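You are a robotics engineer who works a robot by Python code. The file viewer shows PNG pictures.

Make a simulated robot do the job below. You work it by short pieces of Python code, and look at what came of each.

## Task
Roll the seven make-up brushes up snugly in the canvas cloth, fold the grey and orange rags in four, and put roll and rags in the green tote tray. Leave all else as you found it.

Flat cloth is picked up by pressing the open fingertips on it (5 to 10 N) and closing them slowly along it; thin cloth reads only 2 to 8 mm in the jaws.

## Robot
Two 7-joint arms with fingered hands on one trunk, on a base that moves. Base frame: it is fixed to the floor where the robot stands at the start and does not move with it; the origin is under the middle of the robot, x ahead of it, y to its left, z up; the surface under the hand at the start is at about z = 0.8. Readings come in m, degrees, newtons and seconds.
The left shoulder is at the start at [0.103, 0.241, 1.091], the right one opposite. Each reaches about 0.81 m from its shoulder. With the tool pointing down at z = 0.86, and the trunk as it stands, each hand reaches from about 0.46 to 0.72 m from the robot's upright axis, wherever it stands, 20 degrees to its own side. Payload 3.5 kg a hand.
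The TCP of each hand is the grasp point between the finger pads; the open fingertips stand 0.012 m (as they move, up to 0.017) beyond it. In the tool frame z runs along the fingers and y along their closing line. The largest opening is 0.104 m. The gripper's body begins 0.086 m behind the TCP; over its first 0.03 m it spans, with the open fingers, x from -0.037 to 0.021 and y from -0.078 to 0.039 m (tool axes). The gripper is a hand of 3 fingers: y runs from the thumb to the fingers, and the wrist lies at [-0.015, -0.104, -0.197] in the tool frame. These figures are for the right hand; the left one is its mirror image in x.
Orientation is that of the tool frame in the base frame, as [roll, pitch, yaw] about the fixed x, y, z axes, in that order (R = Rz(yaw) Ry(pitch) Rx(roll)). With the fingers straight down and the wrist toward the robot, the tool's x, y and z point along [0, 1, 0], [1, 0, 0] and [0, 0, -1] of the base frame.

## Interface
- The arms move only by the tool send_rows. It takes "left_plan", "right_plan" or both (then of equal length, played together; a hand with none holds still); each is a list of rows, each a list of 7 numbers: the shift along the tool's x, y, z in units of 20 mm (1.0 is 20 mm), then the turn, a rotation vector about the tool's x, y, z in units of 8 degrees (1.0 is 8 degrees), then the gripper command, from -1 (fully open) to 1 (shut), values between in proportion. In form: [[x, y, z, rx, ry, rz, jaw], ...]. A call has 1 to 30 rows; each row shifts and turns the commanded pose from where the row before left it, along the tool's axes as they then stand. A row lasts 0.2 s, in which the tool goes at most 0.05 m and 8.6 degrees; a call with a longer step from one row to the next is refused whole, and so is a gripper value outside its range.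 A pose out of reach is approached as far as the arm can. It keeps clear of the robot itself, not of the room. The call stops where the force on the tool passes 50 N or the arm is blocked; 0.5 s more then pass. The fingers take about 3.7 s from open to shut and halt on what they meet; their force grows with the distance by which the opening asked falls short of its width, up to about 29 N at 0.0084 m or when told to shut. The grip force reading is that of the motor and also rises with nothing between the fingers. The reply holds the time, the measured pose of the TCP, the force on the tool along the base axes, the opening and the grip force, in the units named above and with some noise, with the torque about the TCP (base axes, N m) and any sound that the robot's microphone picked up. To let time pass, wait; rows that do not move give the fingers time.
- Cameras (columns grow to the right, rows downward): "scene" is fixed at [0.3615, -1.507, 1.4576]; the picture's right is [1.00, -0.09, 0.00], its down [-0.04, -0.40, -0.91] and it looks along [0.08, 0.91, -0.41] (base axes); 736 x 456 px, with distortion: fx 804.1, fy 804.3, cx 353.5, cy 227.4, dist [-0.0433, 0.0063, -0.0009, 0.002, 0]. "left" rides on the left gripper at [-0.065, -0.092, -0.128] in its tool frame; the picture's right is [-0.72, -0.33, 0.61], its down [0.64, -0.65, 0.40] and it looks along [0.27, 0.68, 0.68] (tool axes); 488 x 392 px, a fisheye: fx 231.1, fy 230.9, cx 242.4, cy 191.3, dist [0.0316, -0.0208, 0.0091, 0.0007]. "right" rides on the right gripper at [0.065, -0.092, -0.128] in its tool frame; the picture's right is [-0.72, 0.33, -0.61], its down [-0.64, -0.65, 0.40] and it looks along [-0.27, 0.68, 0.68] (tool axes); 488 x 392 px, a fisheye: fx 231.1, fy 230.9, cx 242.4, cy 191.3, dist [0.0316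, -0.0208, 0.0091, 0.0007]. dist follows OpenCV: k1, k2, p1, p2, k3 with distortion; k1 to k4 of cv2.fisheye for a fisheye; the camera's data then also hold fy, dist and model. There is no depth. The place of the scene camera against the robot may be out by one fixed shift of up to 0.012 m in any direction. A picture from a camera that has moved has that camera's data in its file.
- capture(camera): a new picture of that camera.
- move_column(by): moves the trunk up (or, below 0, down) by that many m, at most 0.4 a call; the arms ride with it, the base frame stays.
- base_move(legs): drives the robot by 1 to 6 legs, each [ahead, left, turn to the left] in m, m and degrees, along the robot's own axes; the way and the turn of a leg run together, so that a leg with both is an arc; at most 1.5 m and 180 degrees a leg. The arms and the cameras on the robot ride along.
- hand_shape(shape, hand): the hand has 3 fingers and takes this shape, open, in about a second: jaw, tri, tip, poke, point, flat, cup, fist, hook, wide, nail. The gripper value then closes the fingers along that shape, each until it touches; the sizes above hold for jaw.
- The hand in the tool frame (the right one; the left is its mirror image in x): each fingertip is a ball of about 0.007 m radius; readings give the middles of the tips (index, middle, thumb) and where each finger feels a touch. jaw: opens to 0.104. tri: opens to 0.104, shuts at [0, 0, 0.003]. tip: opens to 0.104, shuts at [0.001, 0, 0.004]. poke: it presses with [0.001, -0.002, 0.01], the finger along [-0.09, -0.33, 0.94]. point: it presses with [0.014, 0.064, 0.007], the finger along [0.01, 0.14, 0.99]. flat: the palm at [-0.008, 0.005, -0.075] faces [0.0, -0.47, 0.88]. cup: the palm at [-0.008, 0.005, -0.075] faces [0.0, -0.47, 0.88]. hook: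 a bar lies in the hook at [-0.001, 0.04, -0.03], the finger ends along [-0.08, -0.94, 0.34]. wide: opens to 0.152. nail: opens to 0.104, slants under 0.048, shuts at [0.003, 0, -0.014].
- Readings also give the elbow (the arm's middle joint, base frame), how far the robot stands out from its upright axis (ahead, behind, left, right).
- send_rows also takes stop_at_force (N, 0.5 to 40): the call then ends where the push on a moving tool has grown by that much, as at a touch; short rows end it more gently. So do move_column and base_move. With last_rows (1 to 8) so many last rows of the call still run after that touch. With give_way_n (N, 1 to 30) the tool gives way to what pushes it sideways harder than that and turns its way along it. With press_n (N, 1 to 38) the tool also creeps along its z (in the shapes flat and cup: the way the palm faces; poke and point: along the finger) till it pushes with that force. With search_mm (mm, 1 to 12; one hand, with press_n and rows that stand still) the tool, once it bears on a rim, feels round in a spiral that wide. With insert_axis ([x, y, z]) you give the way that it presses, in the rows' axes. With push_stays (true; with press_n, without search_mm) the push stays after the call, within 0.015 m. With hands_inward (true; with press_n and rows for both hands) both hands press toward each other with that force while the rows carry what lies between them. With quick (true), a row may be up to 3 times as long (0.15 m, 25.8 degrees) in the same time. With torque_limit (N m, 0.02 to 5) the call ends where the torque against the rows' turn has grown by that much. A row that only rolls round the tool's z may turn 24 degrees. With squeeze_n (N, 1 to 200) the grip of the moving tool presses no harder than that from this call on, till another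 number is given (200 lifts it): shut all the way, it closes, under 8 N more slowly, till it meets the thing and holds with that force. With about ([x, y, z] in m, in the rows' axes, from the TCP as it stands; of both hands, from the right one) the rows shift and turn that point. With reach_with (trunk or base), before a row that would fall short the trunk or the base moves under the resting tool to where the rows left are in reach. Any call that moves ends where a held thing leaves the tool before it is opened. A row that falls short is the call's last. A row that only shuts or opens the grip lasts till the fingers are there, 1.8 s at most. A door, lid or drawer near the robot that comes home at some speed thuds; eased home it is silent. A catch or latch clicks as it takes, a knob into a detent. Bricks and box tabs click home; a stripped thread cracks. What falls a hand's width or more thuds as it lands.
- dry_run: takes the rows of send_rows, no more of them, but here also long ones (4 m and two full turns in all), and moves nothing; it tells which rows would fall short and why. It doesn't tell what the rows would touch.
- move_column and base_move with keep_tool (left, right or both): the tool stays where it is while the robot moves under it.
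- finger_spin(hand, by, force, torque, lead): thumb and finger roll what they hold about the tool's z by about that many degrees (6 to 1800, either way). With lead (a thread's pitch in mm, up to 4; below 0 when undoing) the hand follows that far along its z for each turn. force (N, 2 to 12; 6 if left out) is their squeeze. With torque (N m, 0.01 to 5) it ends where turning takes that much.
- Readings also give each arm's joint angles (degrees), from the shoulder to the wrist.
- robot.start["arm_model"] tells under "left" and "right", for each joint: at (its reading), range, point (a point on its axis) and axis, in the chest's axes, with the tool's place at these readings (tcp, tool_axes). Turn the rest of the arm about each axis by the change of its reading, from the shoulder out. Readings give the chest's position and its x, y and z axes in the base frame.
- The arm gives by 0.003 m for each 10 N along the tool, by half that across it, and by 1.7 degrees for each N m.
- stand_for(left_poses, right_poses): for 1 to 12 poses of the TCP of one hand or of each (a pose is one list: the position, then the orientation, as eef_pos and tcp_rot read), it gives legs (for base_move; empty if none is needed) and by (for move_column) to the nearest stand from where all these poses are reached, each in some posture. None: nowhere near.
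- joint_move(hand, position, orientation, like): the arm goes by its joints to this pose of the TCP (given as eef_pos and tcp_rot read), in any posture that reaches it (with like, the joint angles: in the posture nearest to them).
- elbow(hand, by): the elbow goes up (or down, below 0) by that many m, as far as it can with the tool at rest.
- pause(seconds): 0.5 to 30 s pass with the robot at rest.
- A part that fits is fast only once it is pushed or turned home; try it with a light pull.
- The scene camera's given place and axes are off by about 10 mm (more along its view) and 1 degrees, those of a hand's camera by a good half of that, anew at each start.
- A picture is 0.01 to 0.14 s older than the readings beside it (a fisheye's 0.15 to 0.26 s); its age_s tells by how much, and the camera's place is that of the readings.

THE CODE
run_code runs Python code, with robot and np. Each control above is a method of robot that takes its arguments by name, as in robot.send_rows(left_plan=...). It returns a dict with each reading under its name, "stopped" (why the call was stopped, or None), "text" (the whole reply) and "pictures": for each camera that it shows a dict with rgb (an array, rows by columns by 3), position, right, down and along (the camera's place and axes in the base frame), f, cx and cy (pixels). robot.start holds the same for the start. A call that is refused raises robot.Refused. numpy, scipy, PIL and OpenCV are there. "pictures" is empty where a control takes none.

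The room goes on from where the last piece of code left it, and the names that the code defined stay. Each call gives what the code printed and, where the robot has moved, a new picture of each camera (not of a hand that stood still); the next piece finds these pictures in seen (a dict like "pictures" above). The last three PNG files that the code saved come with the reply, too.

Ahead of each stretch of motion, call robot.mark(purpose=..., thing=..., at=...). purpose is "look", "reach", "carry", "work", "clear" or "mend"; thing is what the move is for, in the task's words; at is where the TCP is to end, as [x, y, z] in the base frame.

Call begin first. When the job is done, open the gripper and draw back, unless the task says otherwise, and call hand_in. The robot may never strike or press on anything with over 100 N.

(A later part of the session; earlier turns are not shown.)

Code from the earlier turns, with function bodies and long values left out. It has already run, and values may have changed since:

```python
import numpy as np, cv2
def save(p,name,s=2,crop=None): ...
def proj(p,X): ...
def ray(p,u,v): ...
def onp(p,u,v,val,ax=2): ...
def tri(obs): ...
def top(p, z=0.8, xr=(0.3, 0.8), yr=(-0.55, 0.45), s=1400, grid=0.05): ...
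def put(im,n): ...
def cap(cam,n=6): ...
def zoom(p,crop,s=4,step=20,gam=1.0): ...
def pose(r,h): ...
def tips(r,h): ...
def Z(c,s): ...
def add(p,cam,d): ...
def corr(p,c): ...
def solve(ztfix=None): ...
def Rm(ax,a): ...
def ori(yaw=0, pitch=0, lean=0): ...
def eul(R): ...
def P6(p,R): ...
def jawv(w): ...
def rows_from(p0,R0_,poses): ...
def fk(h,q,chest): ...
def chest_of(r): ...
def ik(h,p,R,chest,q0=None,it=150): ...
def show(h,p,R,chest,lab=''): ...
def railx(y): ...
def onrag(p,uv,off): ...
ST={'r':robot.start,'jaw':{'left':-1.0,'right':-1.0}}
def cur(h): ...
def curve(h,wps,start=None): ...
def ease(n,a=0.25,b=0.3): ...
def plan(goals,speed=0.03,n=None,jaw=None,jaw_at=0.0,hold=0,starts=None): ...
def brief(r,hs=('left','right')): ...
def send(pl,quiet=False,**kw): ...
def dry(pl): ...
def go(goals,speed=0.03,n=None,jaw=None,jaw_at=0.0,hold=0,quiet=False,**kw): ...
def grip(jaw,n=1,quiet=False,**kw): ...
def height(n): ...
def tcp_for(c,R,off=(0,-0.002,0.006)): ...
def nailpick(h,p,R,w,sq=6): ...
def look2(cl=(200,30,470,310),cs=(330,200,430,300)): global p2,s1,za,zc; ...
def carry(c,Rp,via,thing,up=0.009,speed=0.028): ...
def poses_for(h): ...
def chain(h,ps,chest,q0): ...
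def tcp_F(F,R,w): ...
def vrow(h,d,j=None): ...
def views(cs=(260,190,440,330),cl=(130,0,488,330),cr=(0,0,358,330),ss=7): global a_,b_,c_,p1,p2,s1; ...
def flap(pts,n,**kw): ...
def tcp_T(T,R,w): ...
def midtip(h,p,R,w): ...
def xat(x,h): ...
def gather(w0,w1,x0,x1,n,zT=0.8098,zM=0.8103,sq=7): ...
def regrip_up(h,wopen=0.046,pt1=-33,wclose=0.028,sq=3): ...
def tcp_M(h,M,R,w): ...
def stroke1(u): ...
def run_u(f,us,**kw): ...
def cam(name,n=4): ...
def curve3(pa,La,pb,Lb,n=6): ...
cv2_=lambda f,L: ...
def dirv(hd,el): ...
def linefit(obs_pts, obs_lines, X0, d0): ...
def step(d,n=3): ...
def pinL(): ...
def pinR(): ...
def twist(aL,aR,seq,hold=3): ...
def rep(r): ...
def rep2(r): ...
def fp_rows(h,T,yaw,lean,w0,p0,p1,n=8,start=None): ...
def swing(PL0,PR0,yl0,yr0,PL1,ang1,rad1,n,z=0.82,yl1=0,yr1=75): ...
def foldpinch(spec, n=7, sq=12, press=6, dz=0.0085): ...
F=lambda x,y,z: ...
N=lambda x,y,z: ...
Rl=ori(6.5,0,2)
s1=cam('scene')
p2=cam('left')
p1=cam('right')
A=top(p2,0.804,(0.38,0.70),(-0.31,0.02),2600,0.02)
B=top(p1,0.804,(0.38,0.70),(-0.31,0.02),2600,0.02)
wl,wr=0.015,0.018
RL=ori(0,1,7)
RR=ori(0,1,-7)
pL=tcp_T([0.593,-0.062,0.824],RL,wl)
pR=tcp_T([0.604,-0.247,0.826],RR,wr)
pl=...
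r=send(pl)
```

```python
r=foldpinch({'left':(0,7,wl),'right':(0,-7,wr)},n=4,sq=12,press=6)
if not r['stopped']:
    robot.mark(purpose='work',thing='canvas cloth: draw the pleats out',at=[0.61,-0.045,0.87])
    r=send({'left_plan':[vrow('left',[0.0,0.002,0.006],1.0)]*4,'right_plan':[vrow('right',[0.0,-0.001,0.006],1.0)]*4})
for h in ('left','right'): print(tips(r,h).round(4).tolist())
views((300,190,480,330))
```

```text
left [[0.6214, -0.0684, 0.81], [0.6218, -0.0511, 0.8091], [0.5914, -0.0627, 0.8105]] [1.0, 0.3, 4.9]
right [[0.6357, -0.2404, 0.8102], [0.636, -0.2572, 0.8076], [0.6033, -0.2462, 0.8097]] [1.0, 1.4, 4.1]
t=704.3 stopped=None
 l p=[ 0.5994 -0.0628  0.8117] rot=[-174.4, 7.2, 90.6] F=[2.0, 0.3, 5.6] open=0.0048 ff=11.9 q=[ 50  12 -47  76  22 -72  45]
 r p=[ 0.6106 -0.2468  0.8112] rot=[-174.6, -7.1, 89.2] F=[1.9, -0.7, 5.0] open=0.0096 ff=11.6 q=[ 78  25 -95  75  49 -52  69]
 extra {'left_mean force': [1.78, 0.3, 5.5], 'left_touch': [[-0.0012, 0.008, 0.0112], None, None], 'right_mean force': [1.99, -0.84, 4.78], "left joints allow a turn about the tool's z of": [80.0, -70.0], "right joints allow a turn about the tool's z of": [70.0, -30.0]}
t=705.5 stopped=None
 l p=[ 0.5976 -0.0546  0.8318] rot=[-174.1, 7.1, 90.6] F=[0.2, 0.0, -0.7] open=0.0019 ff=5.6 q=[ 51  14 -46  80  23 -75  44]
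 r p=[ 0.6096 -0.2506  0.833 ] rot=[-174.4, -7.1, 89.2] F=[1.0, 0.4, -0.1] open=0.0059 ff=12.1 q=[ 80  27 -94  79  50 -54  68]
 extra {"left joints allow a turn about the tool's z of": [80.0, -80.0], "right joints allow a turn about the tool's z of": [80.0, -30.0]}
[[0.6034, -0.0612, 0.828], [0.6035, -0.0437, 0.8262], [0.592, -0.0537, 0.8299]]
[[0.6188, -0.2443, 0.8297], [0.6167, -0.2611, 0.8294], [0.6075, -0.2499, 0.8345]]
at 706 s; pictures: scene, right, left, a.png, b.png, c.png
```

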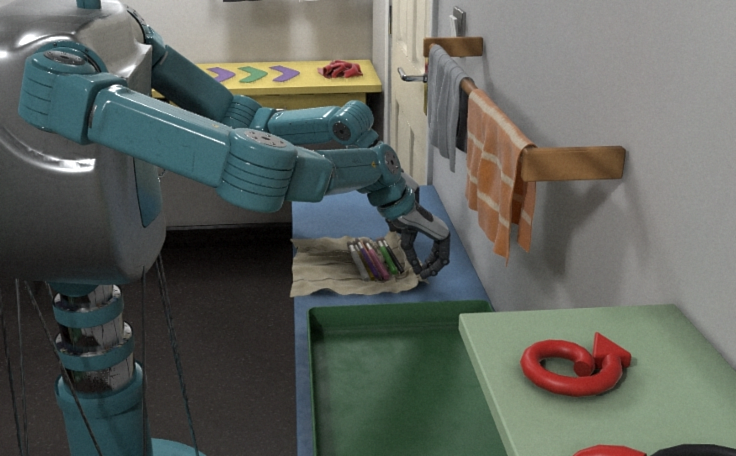

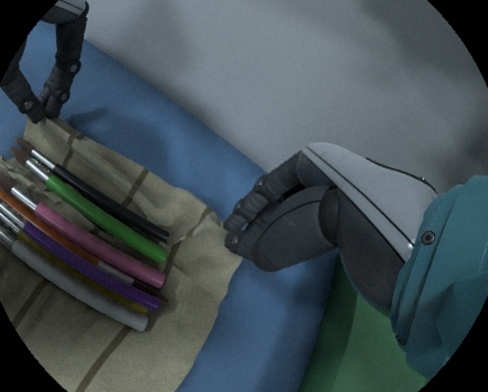

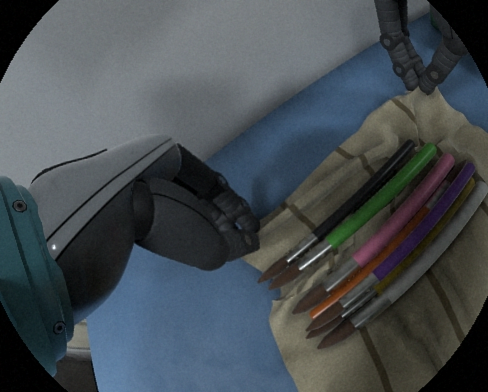

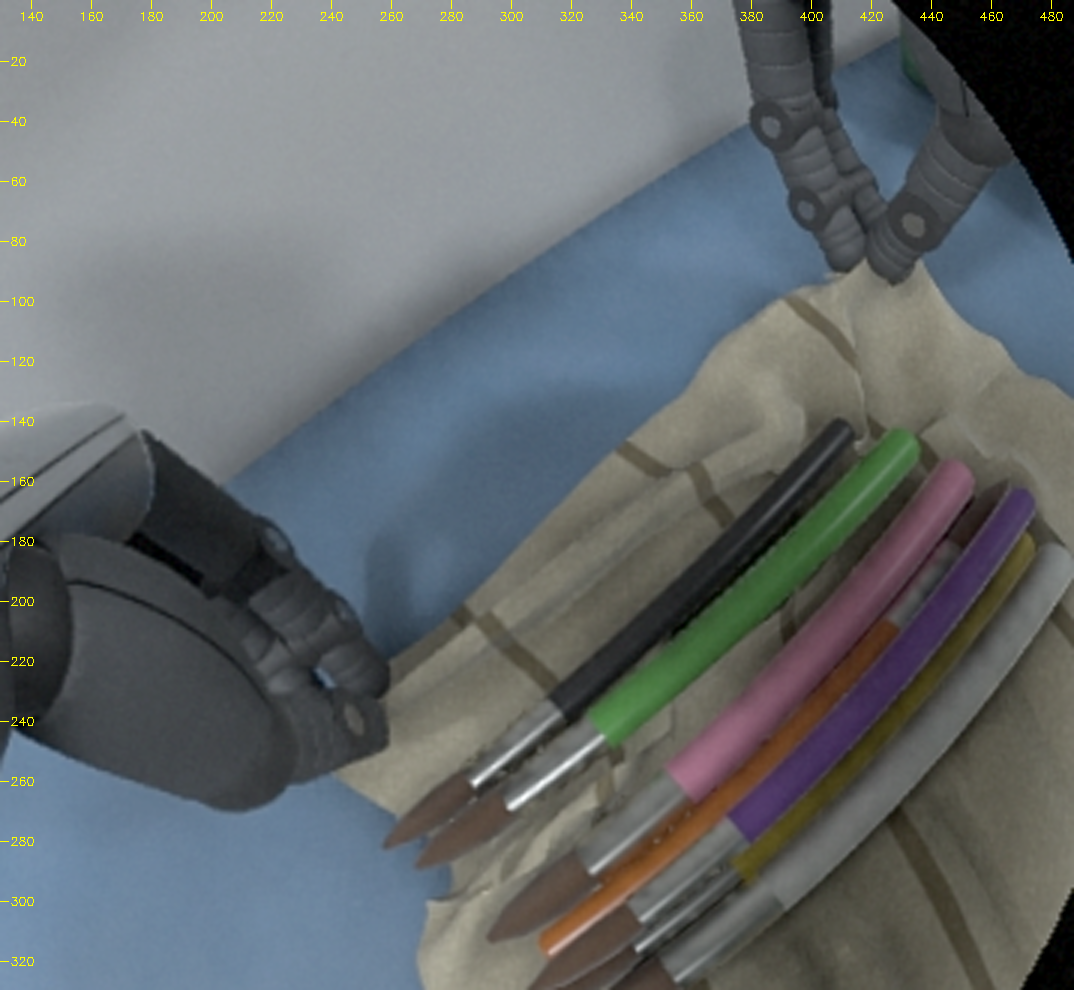

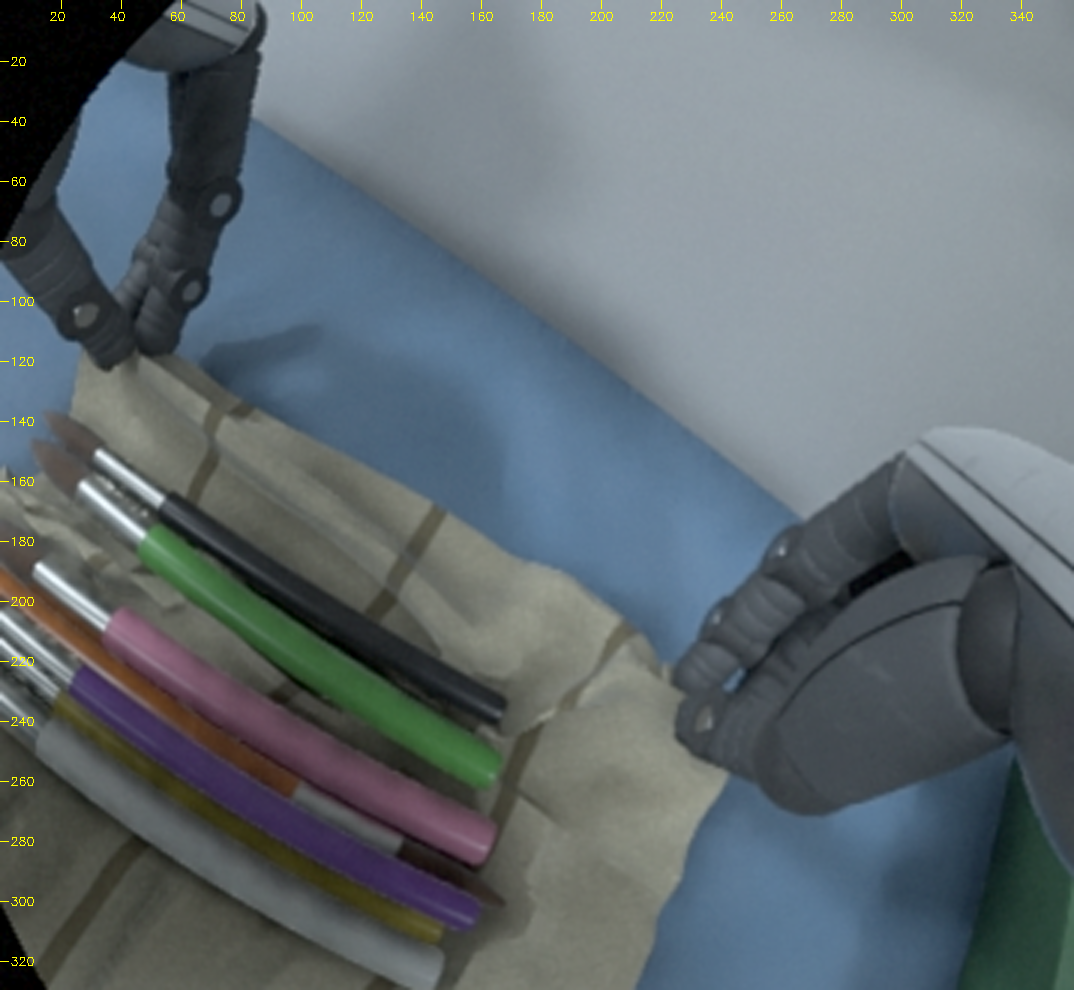

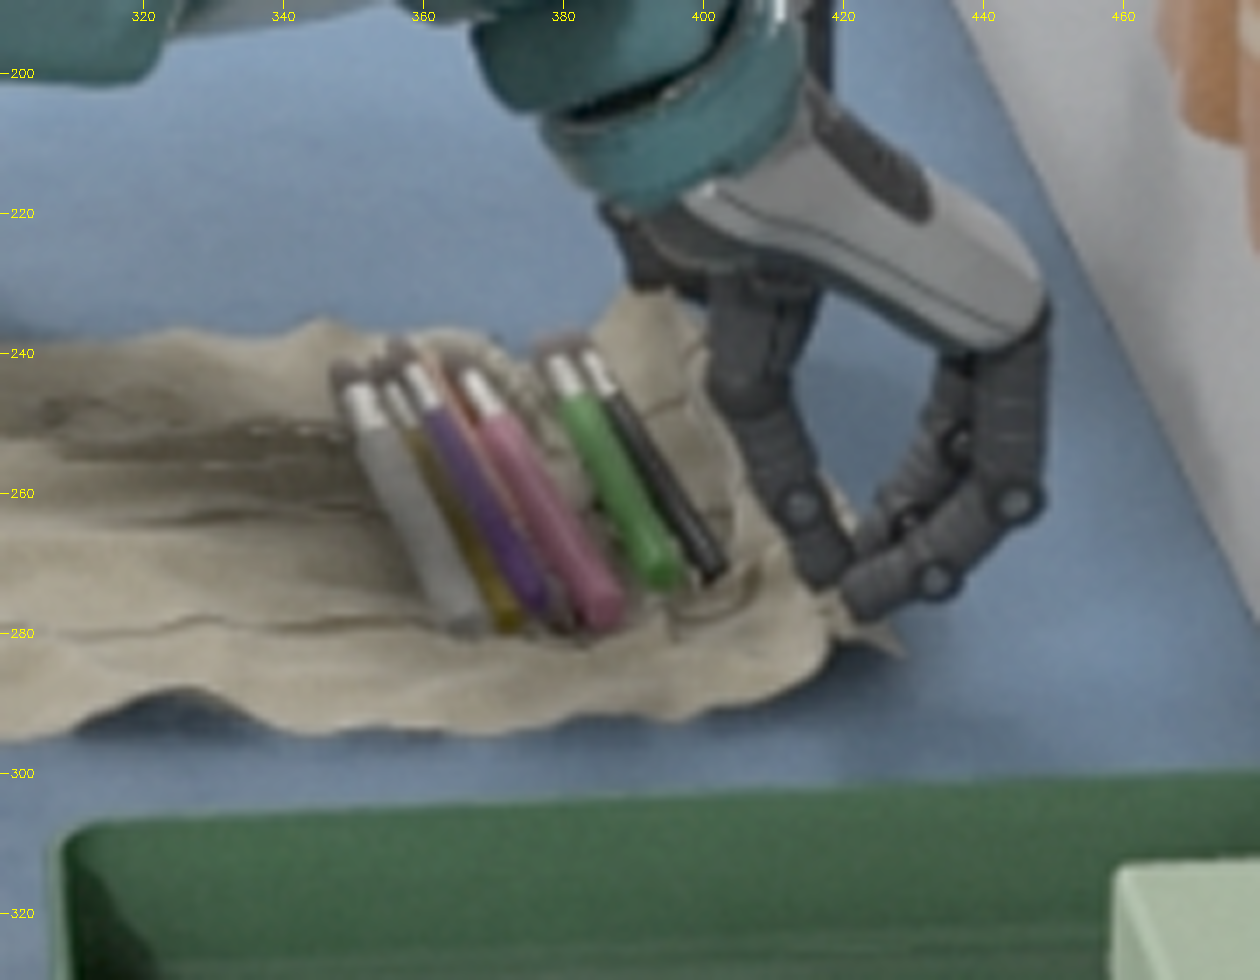

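```python
RL=cur('left')[1];RR=cur('right')[1]
r=go({'left':[([0.597,-0.044,0.855],RL),([0.585,-0.041,0.885],RL)],'right':[([0.605,-0.251,0.856],RR),([0.595,-0.251,0.886],RR)]},n=10,hold=1)
views((300,190,480,330))
```

```text
t=707.8 stopped=None
 l p=[ 0.5856 -0.0413  0.8852] rot=[-174.1, 7.1, 90.6] F=[0.6, 0.2, -1.0] open=0.0004 ff=5.0 q=[ 53  17 -43  90  26 -85  45]
 r p=[ 0.5951 -0.2509  0.8864] rot=[-174.4, -7.1, 89.2] F=[1.2, -0.1, 0.1] open=0.0059 ff=11.6 q=[ 86  31 -92  88  53 -61  70]
 extra {"left joints allow a turn about the tool's z of": [100.0, -90.0], "right joints allow a turn about the tool's z of": [90.0, -90.0]}
at 708 s; pictures: scene, right, left, a.png, b.png, c.png
```

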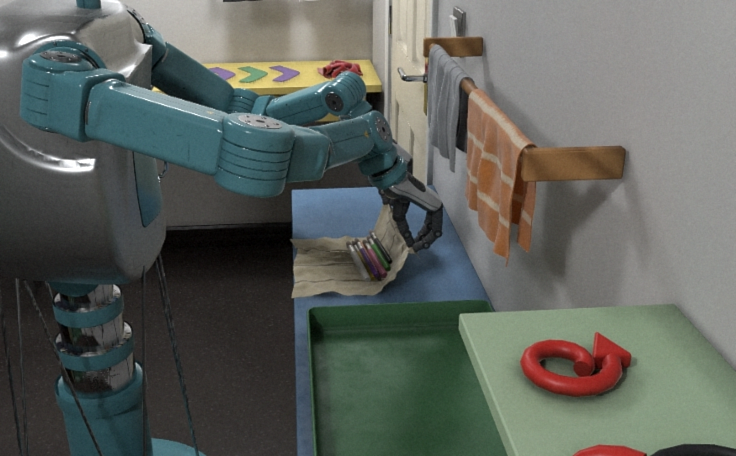

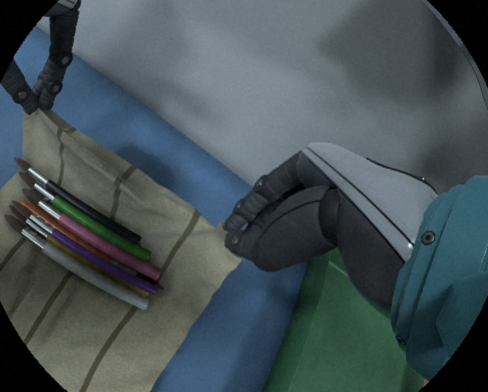

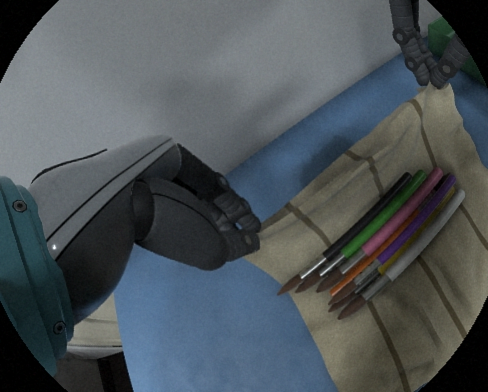

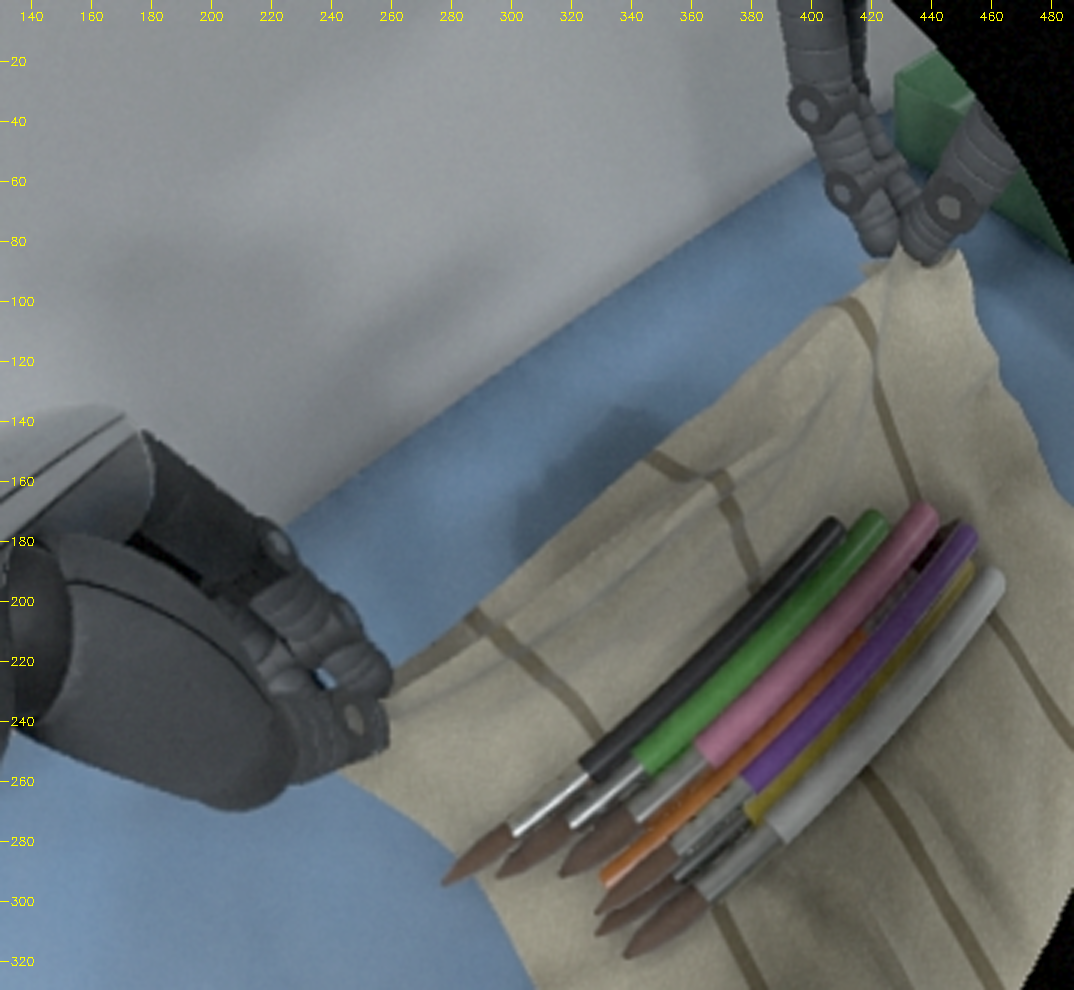

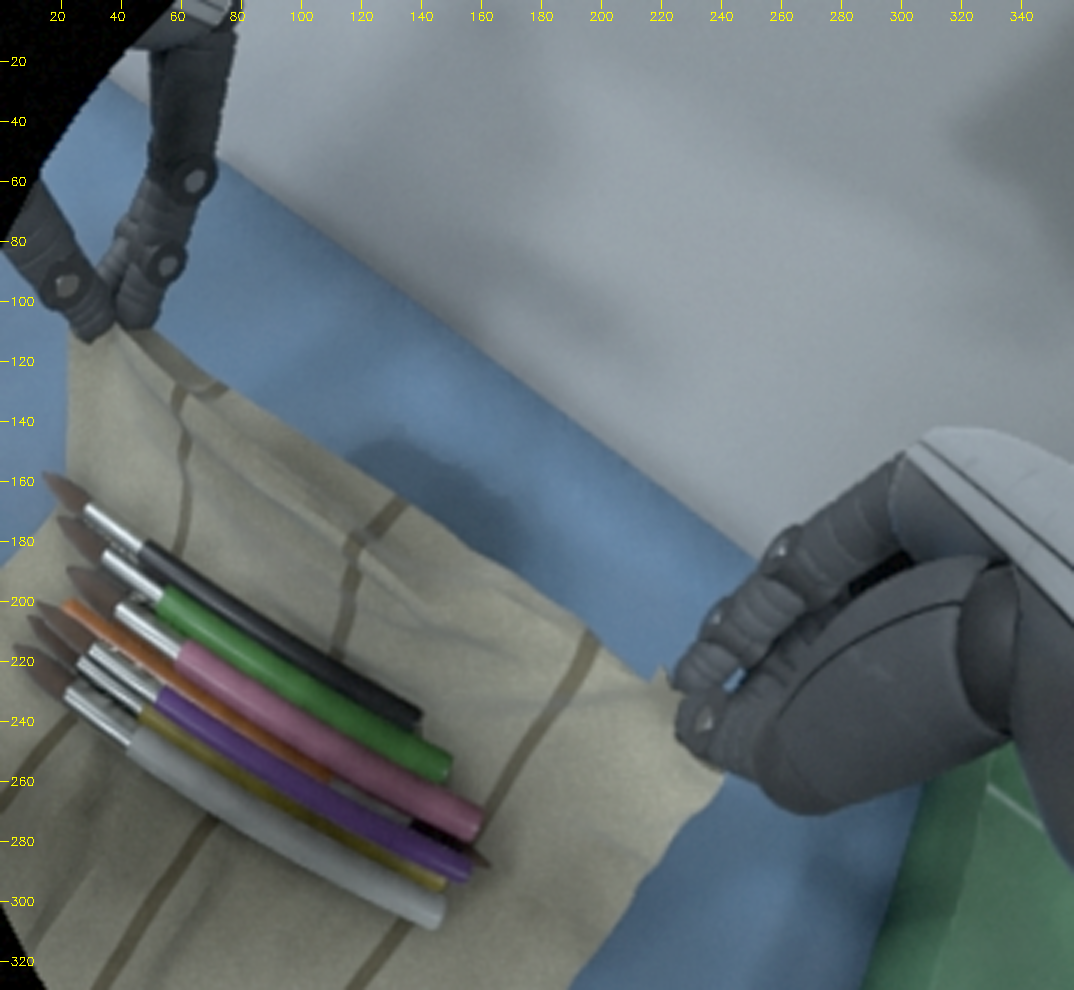

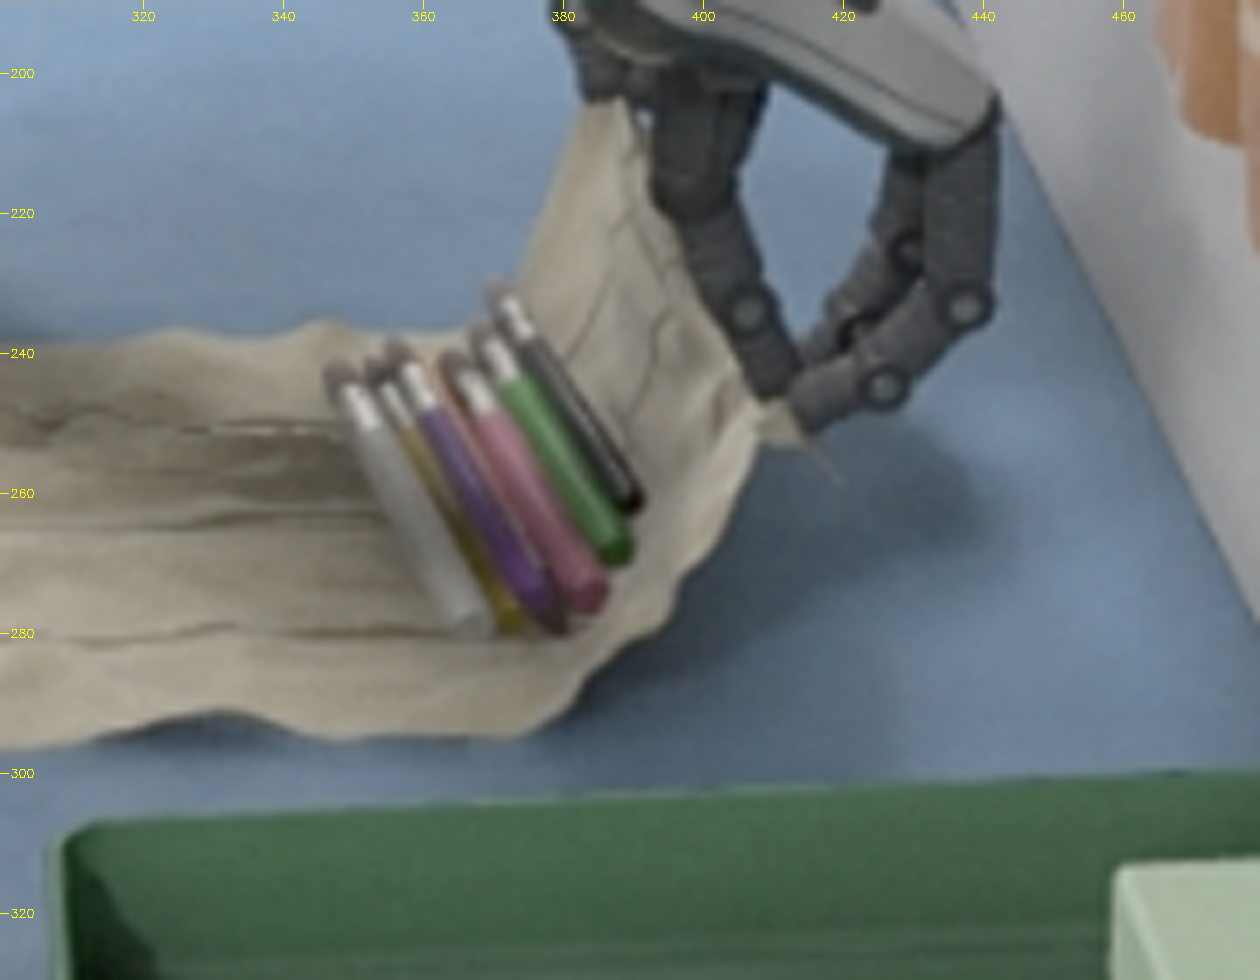

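```python
r=go({'left':[([0.555,-0.040,0.900],RL),([0.525,-0.041,0.900],RL)],'right':[([0.57,-0.252,0.899],RR),([0.542,-0.253,0.899],RR)]},n=10,hold=2)
views((280,170,460,310))
```

```text
t=710.4 stopped=None
 l p=[ 0.5244 -0.0407  0.8997] rot=[-174.1, 7.1, 90.6] F=[0.4, -0.1, -0.5] open=0.0004 ff=6.0 q=[ 47  21 -43 107  26 -94  51]
 r p=[ 0.5424 -0.253   0.8991] rot=[-174.4, -7.1, 89.3] F=[1.2, -0.1, 0.2] open=0.0059 ff=12.5 q=[ 85  37 -92 104  49 -68  78]
 extra {'left_mean force': [0.39, -0.03, -0.49], 'right_mean force': [1.21, -0.22, 0.34], "left joints allow a turn about the tool's z of": [140.0, -140.0], "right joints allow a turn about the tool's z of": [130.0, -130.0]}
at 711 s; pictures: scene, right, left, a.png, b.png, c.png
```

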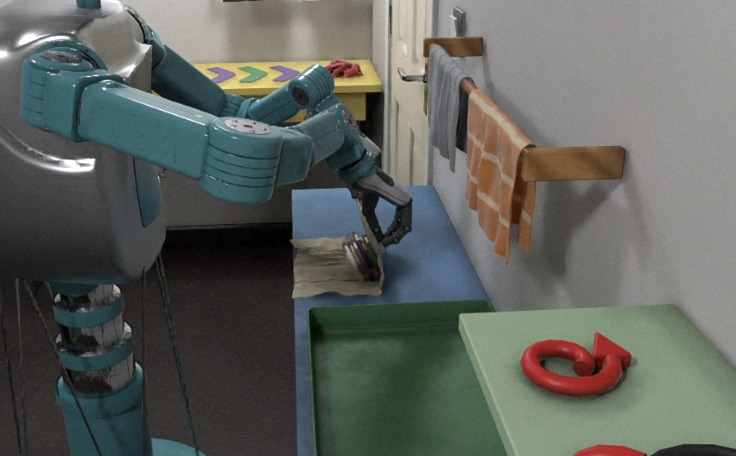

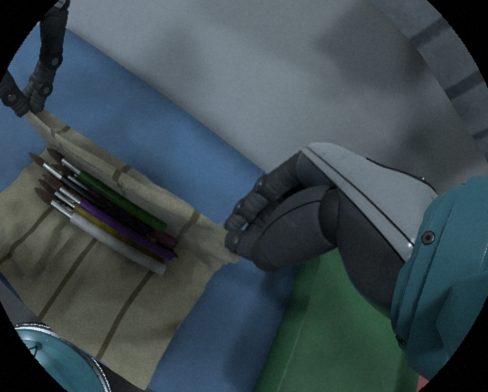

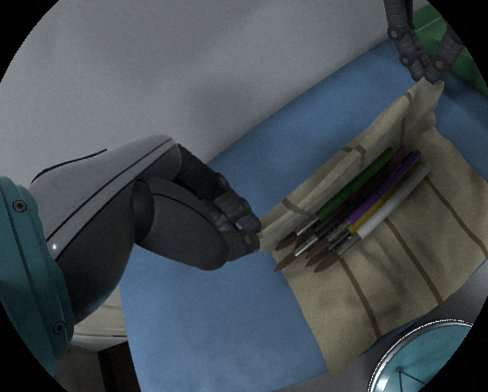

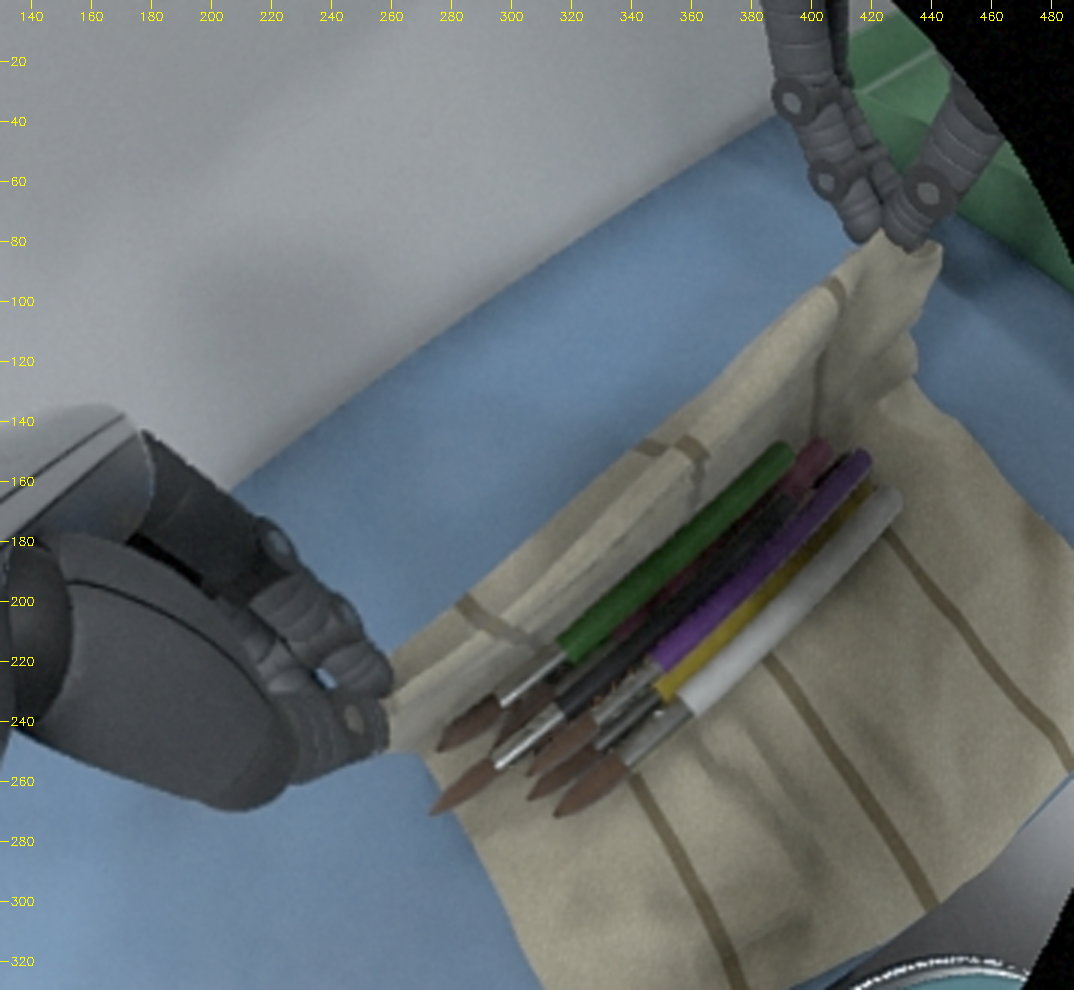

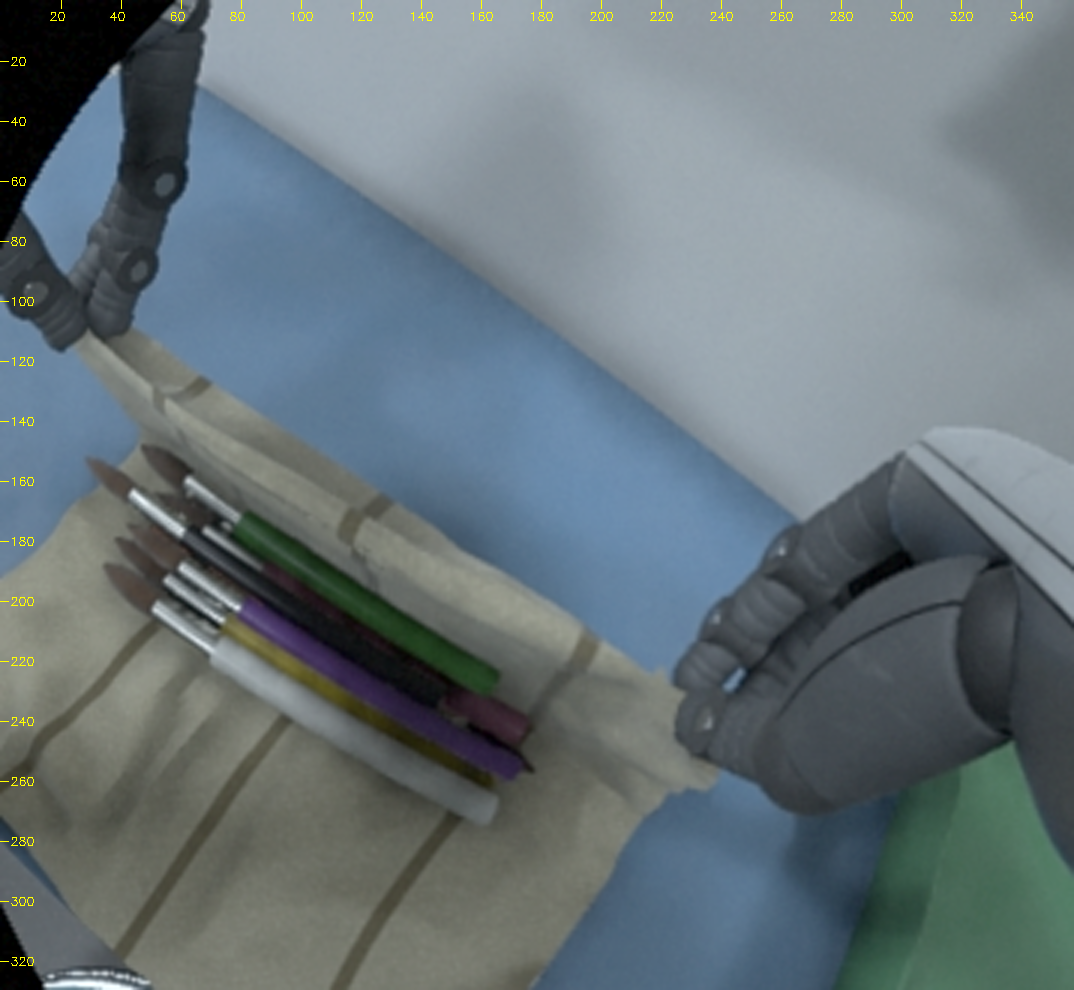

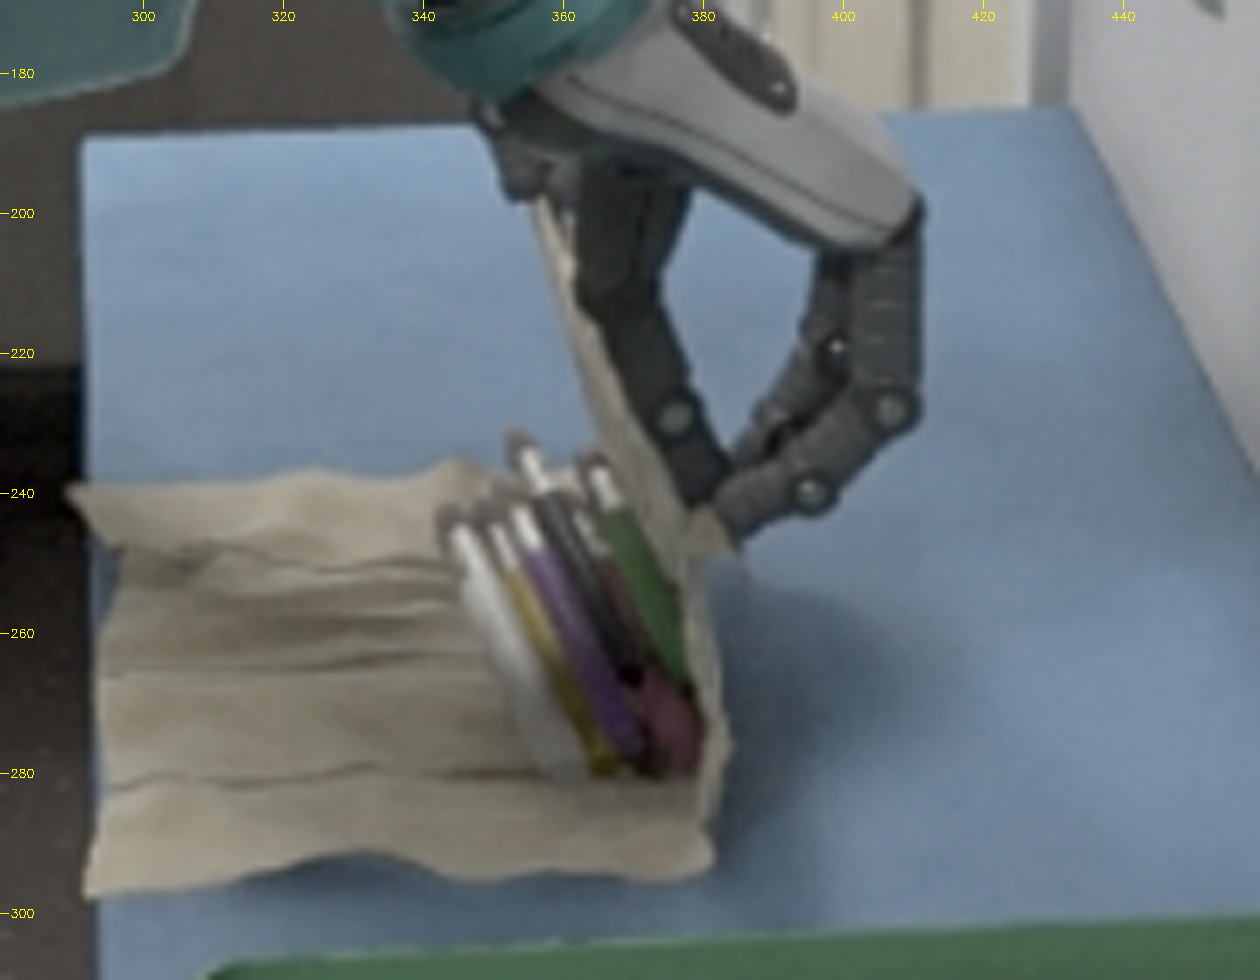

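```python
r=go({'left':[([0.505,-0.040,0.909],RL),([0.487,-0.040,0.912],RL)],'right':[([0.522,-0.253,0.908],RR),([0.502,-0.254,0.912],RR)]},n=10,hold=2)
views((270,170,450,310))
```

```text
t=713.2 stopped=None
 l p=[ 0.4875 -0.0405  0.9124] rot=[-174.1, 7.1, 90.6] F=[0.5, -0.5, -0.1] open=0.0004 ff=5.1 q=[ 45  24 -44 117  26 -99  55]
 r p=[ 0.5018 -0.2543  0.9118] rot=[-174.4, -7.1, 89.3] F=[0.6, 0.4, 0.6] open=0.0059 ff=11.9 q=[ 86  40 -93 115  48 -72  84]
 extra {'left_mean force': [0.54, -0.36, 0.02], 'right_mean force': [0.65, 0.38, 0.48], "left joints allow a turn about the tool's z of": [220.0, -110.0], "right joints allow a turn about the tool's z of": [120.0, -210.0]}
at 714 s; pictures: scene, right, left, a.png, b.png, c.png
```

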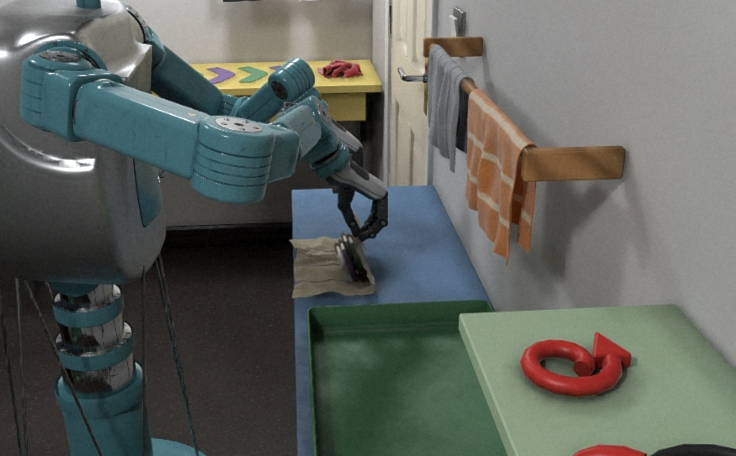

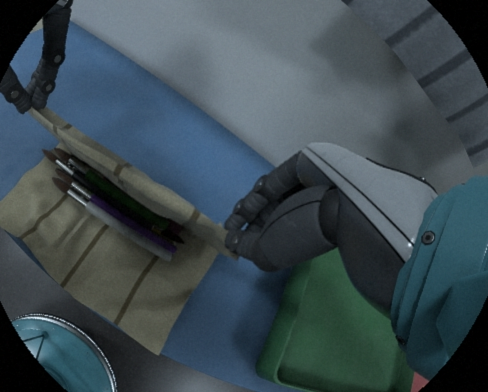

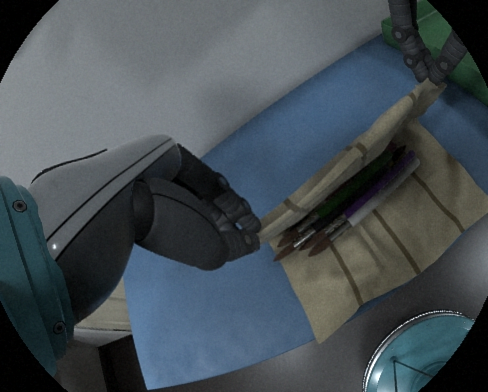

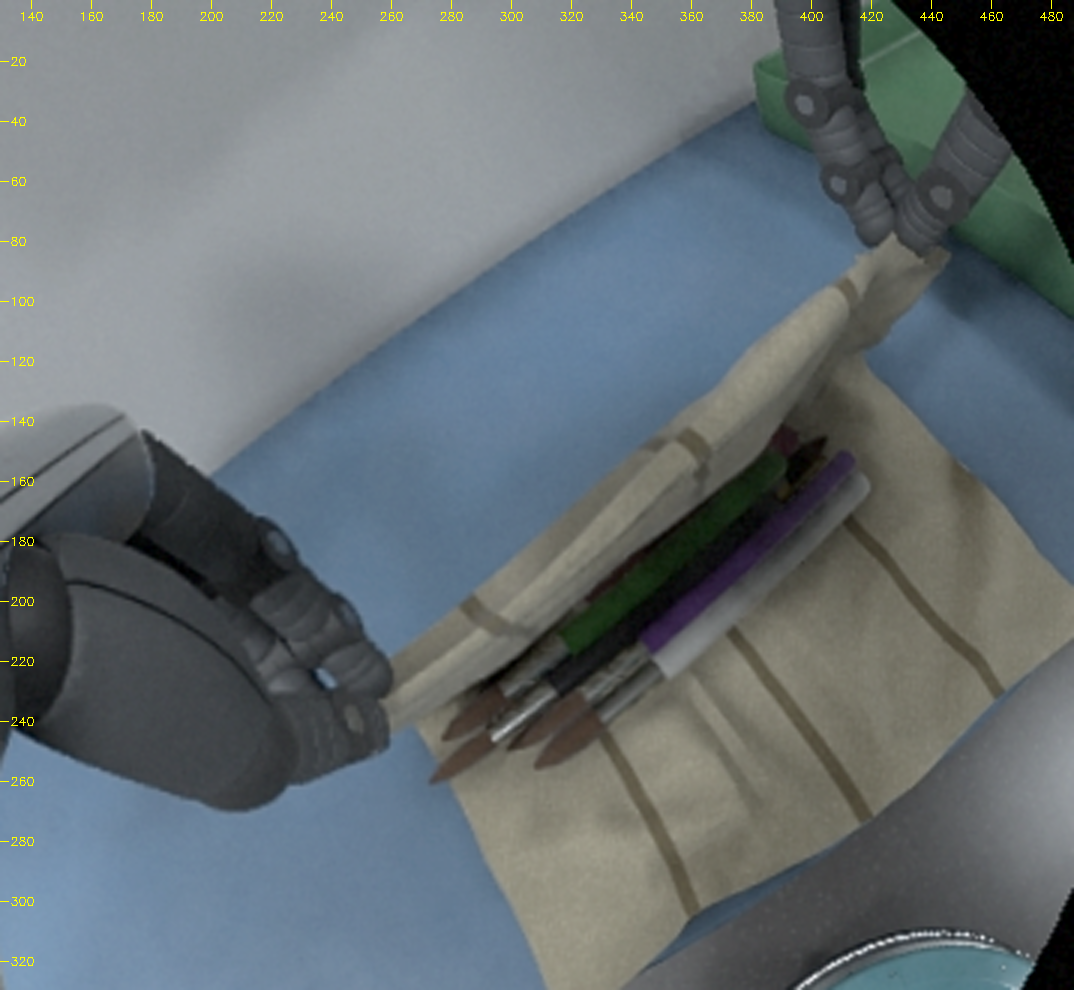

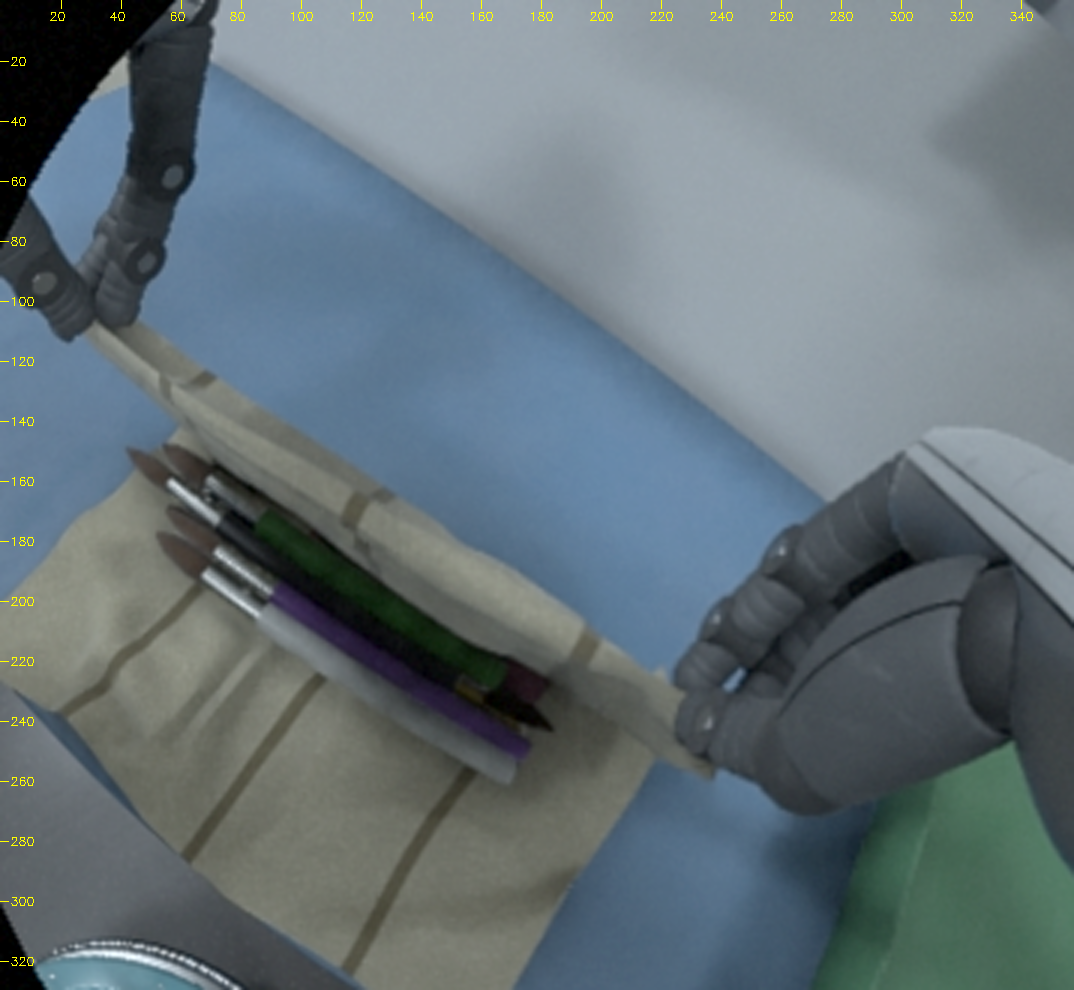

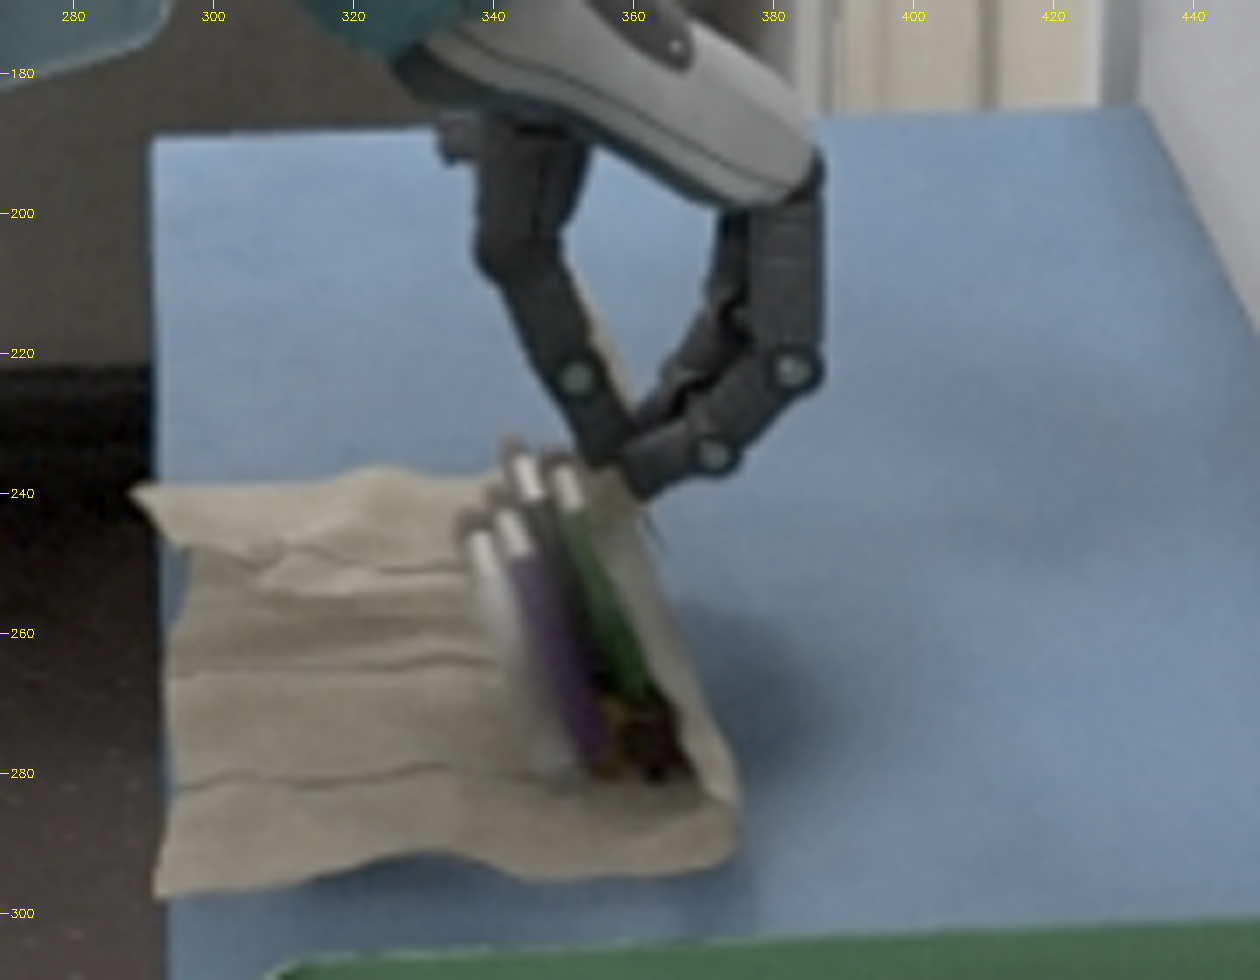

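```python
robot.mark(purpose='work',thing='canvas cloth: lay the tail flat',at=[0.635,-0.04,0.82])
def arc(c,rad,angs,y,pitches,lean,yaw=0):
    return [([c+rad*np.cos(np.radians(a)),y,0.806+rad*np.sin(np.radians(a))],ori(yaw,p,lean)) for a,p in zip(angs,pitches)]
angs=[95,70,45,22,7]
gl=arc(0.521,0.109,angs,-0.039,[3,-5,-15,-25,-28],7)
gr=arc(0.535,0.109,angs,-0.252,[3,-5,-15,-25,-28],-7)
pl=plan({'left':gl,'right':gr},speed=0.02,hold=1);print(dry(pl))
r=send(pl)
views((290,190,470,330))
```

```text
14 rows: every row is in reach
left fingertips at the last pose, as now bent (base frame): [[0.636, -0.045, 0.819], [0.636, -0.028, 0.818], [0.625, -0.038, 0.815]]
right fingertips at the last pose, as now bent (base frame): [[0.652, -0.246, 0.821], [0.651, -0.263, 0.819], [0.641, -0.252, 0.818]]
every row is in reach
left fingertips at the last pose, as now bent (base frame): [[0.636, -0.045, 0.819], [0.636, -0.028, 0.818], [0.625, -0.038, 0.815]]
right fingertips at the last pose, as now bent (base frame): [[0.652, -0.246, 0.821], [0.651, -0.263, 0.819], [0.641, -0.252, 0.818]]
t=717.1 stopped=None
 l p=[ 0.6287 -0.0386  0.8192] rot=[151.9, 6.3, 86.8] F=[1.0, 1.6, 1.6] open=0.0000 ff=5.2 q=[ 36  19 -48  87 -17 -46  64]
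 r p=[ 0.6422 -0.2524  0.8192] rot=[151.9, -5.9, 93.4] F=[0.1, 0.0, 3.2] open=0.0059 ff=12.1 q=[ 67  29 -95  84 -11 -50 104]
 extra {"left joints allow a turn about the tool's z of": [150.0, -150.0], "right joints allow a turn about the tool's z of": [130.0, -130.0]}
at 717 s; pictures: scene, right, left, a.png, b.png, c.png
```

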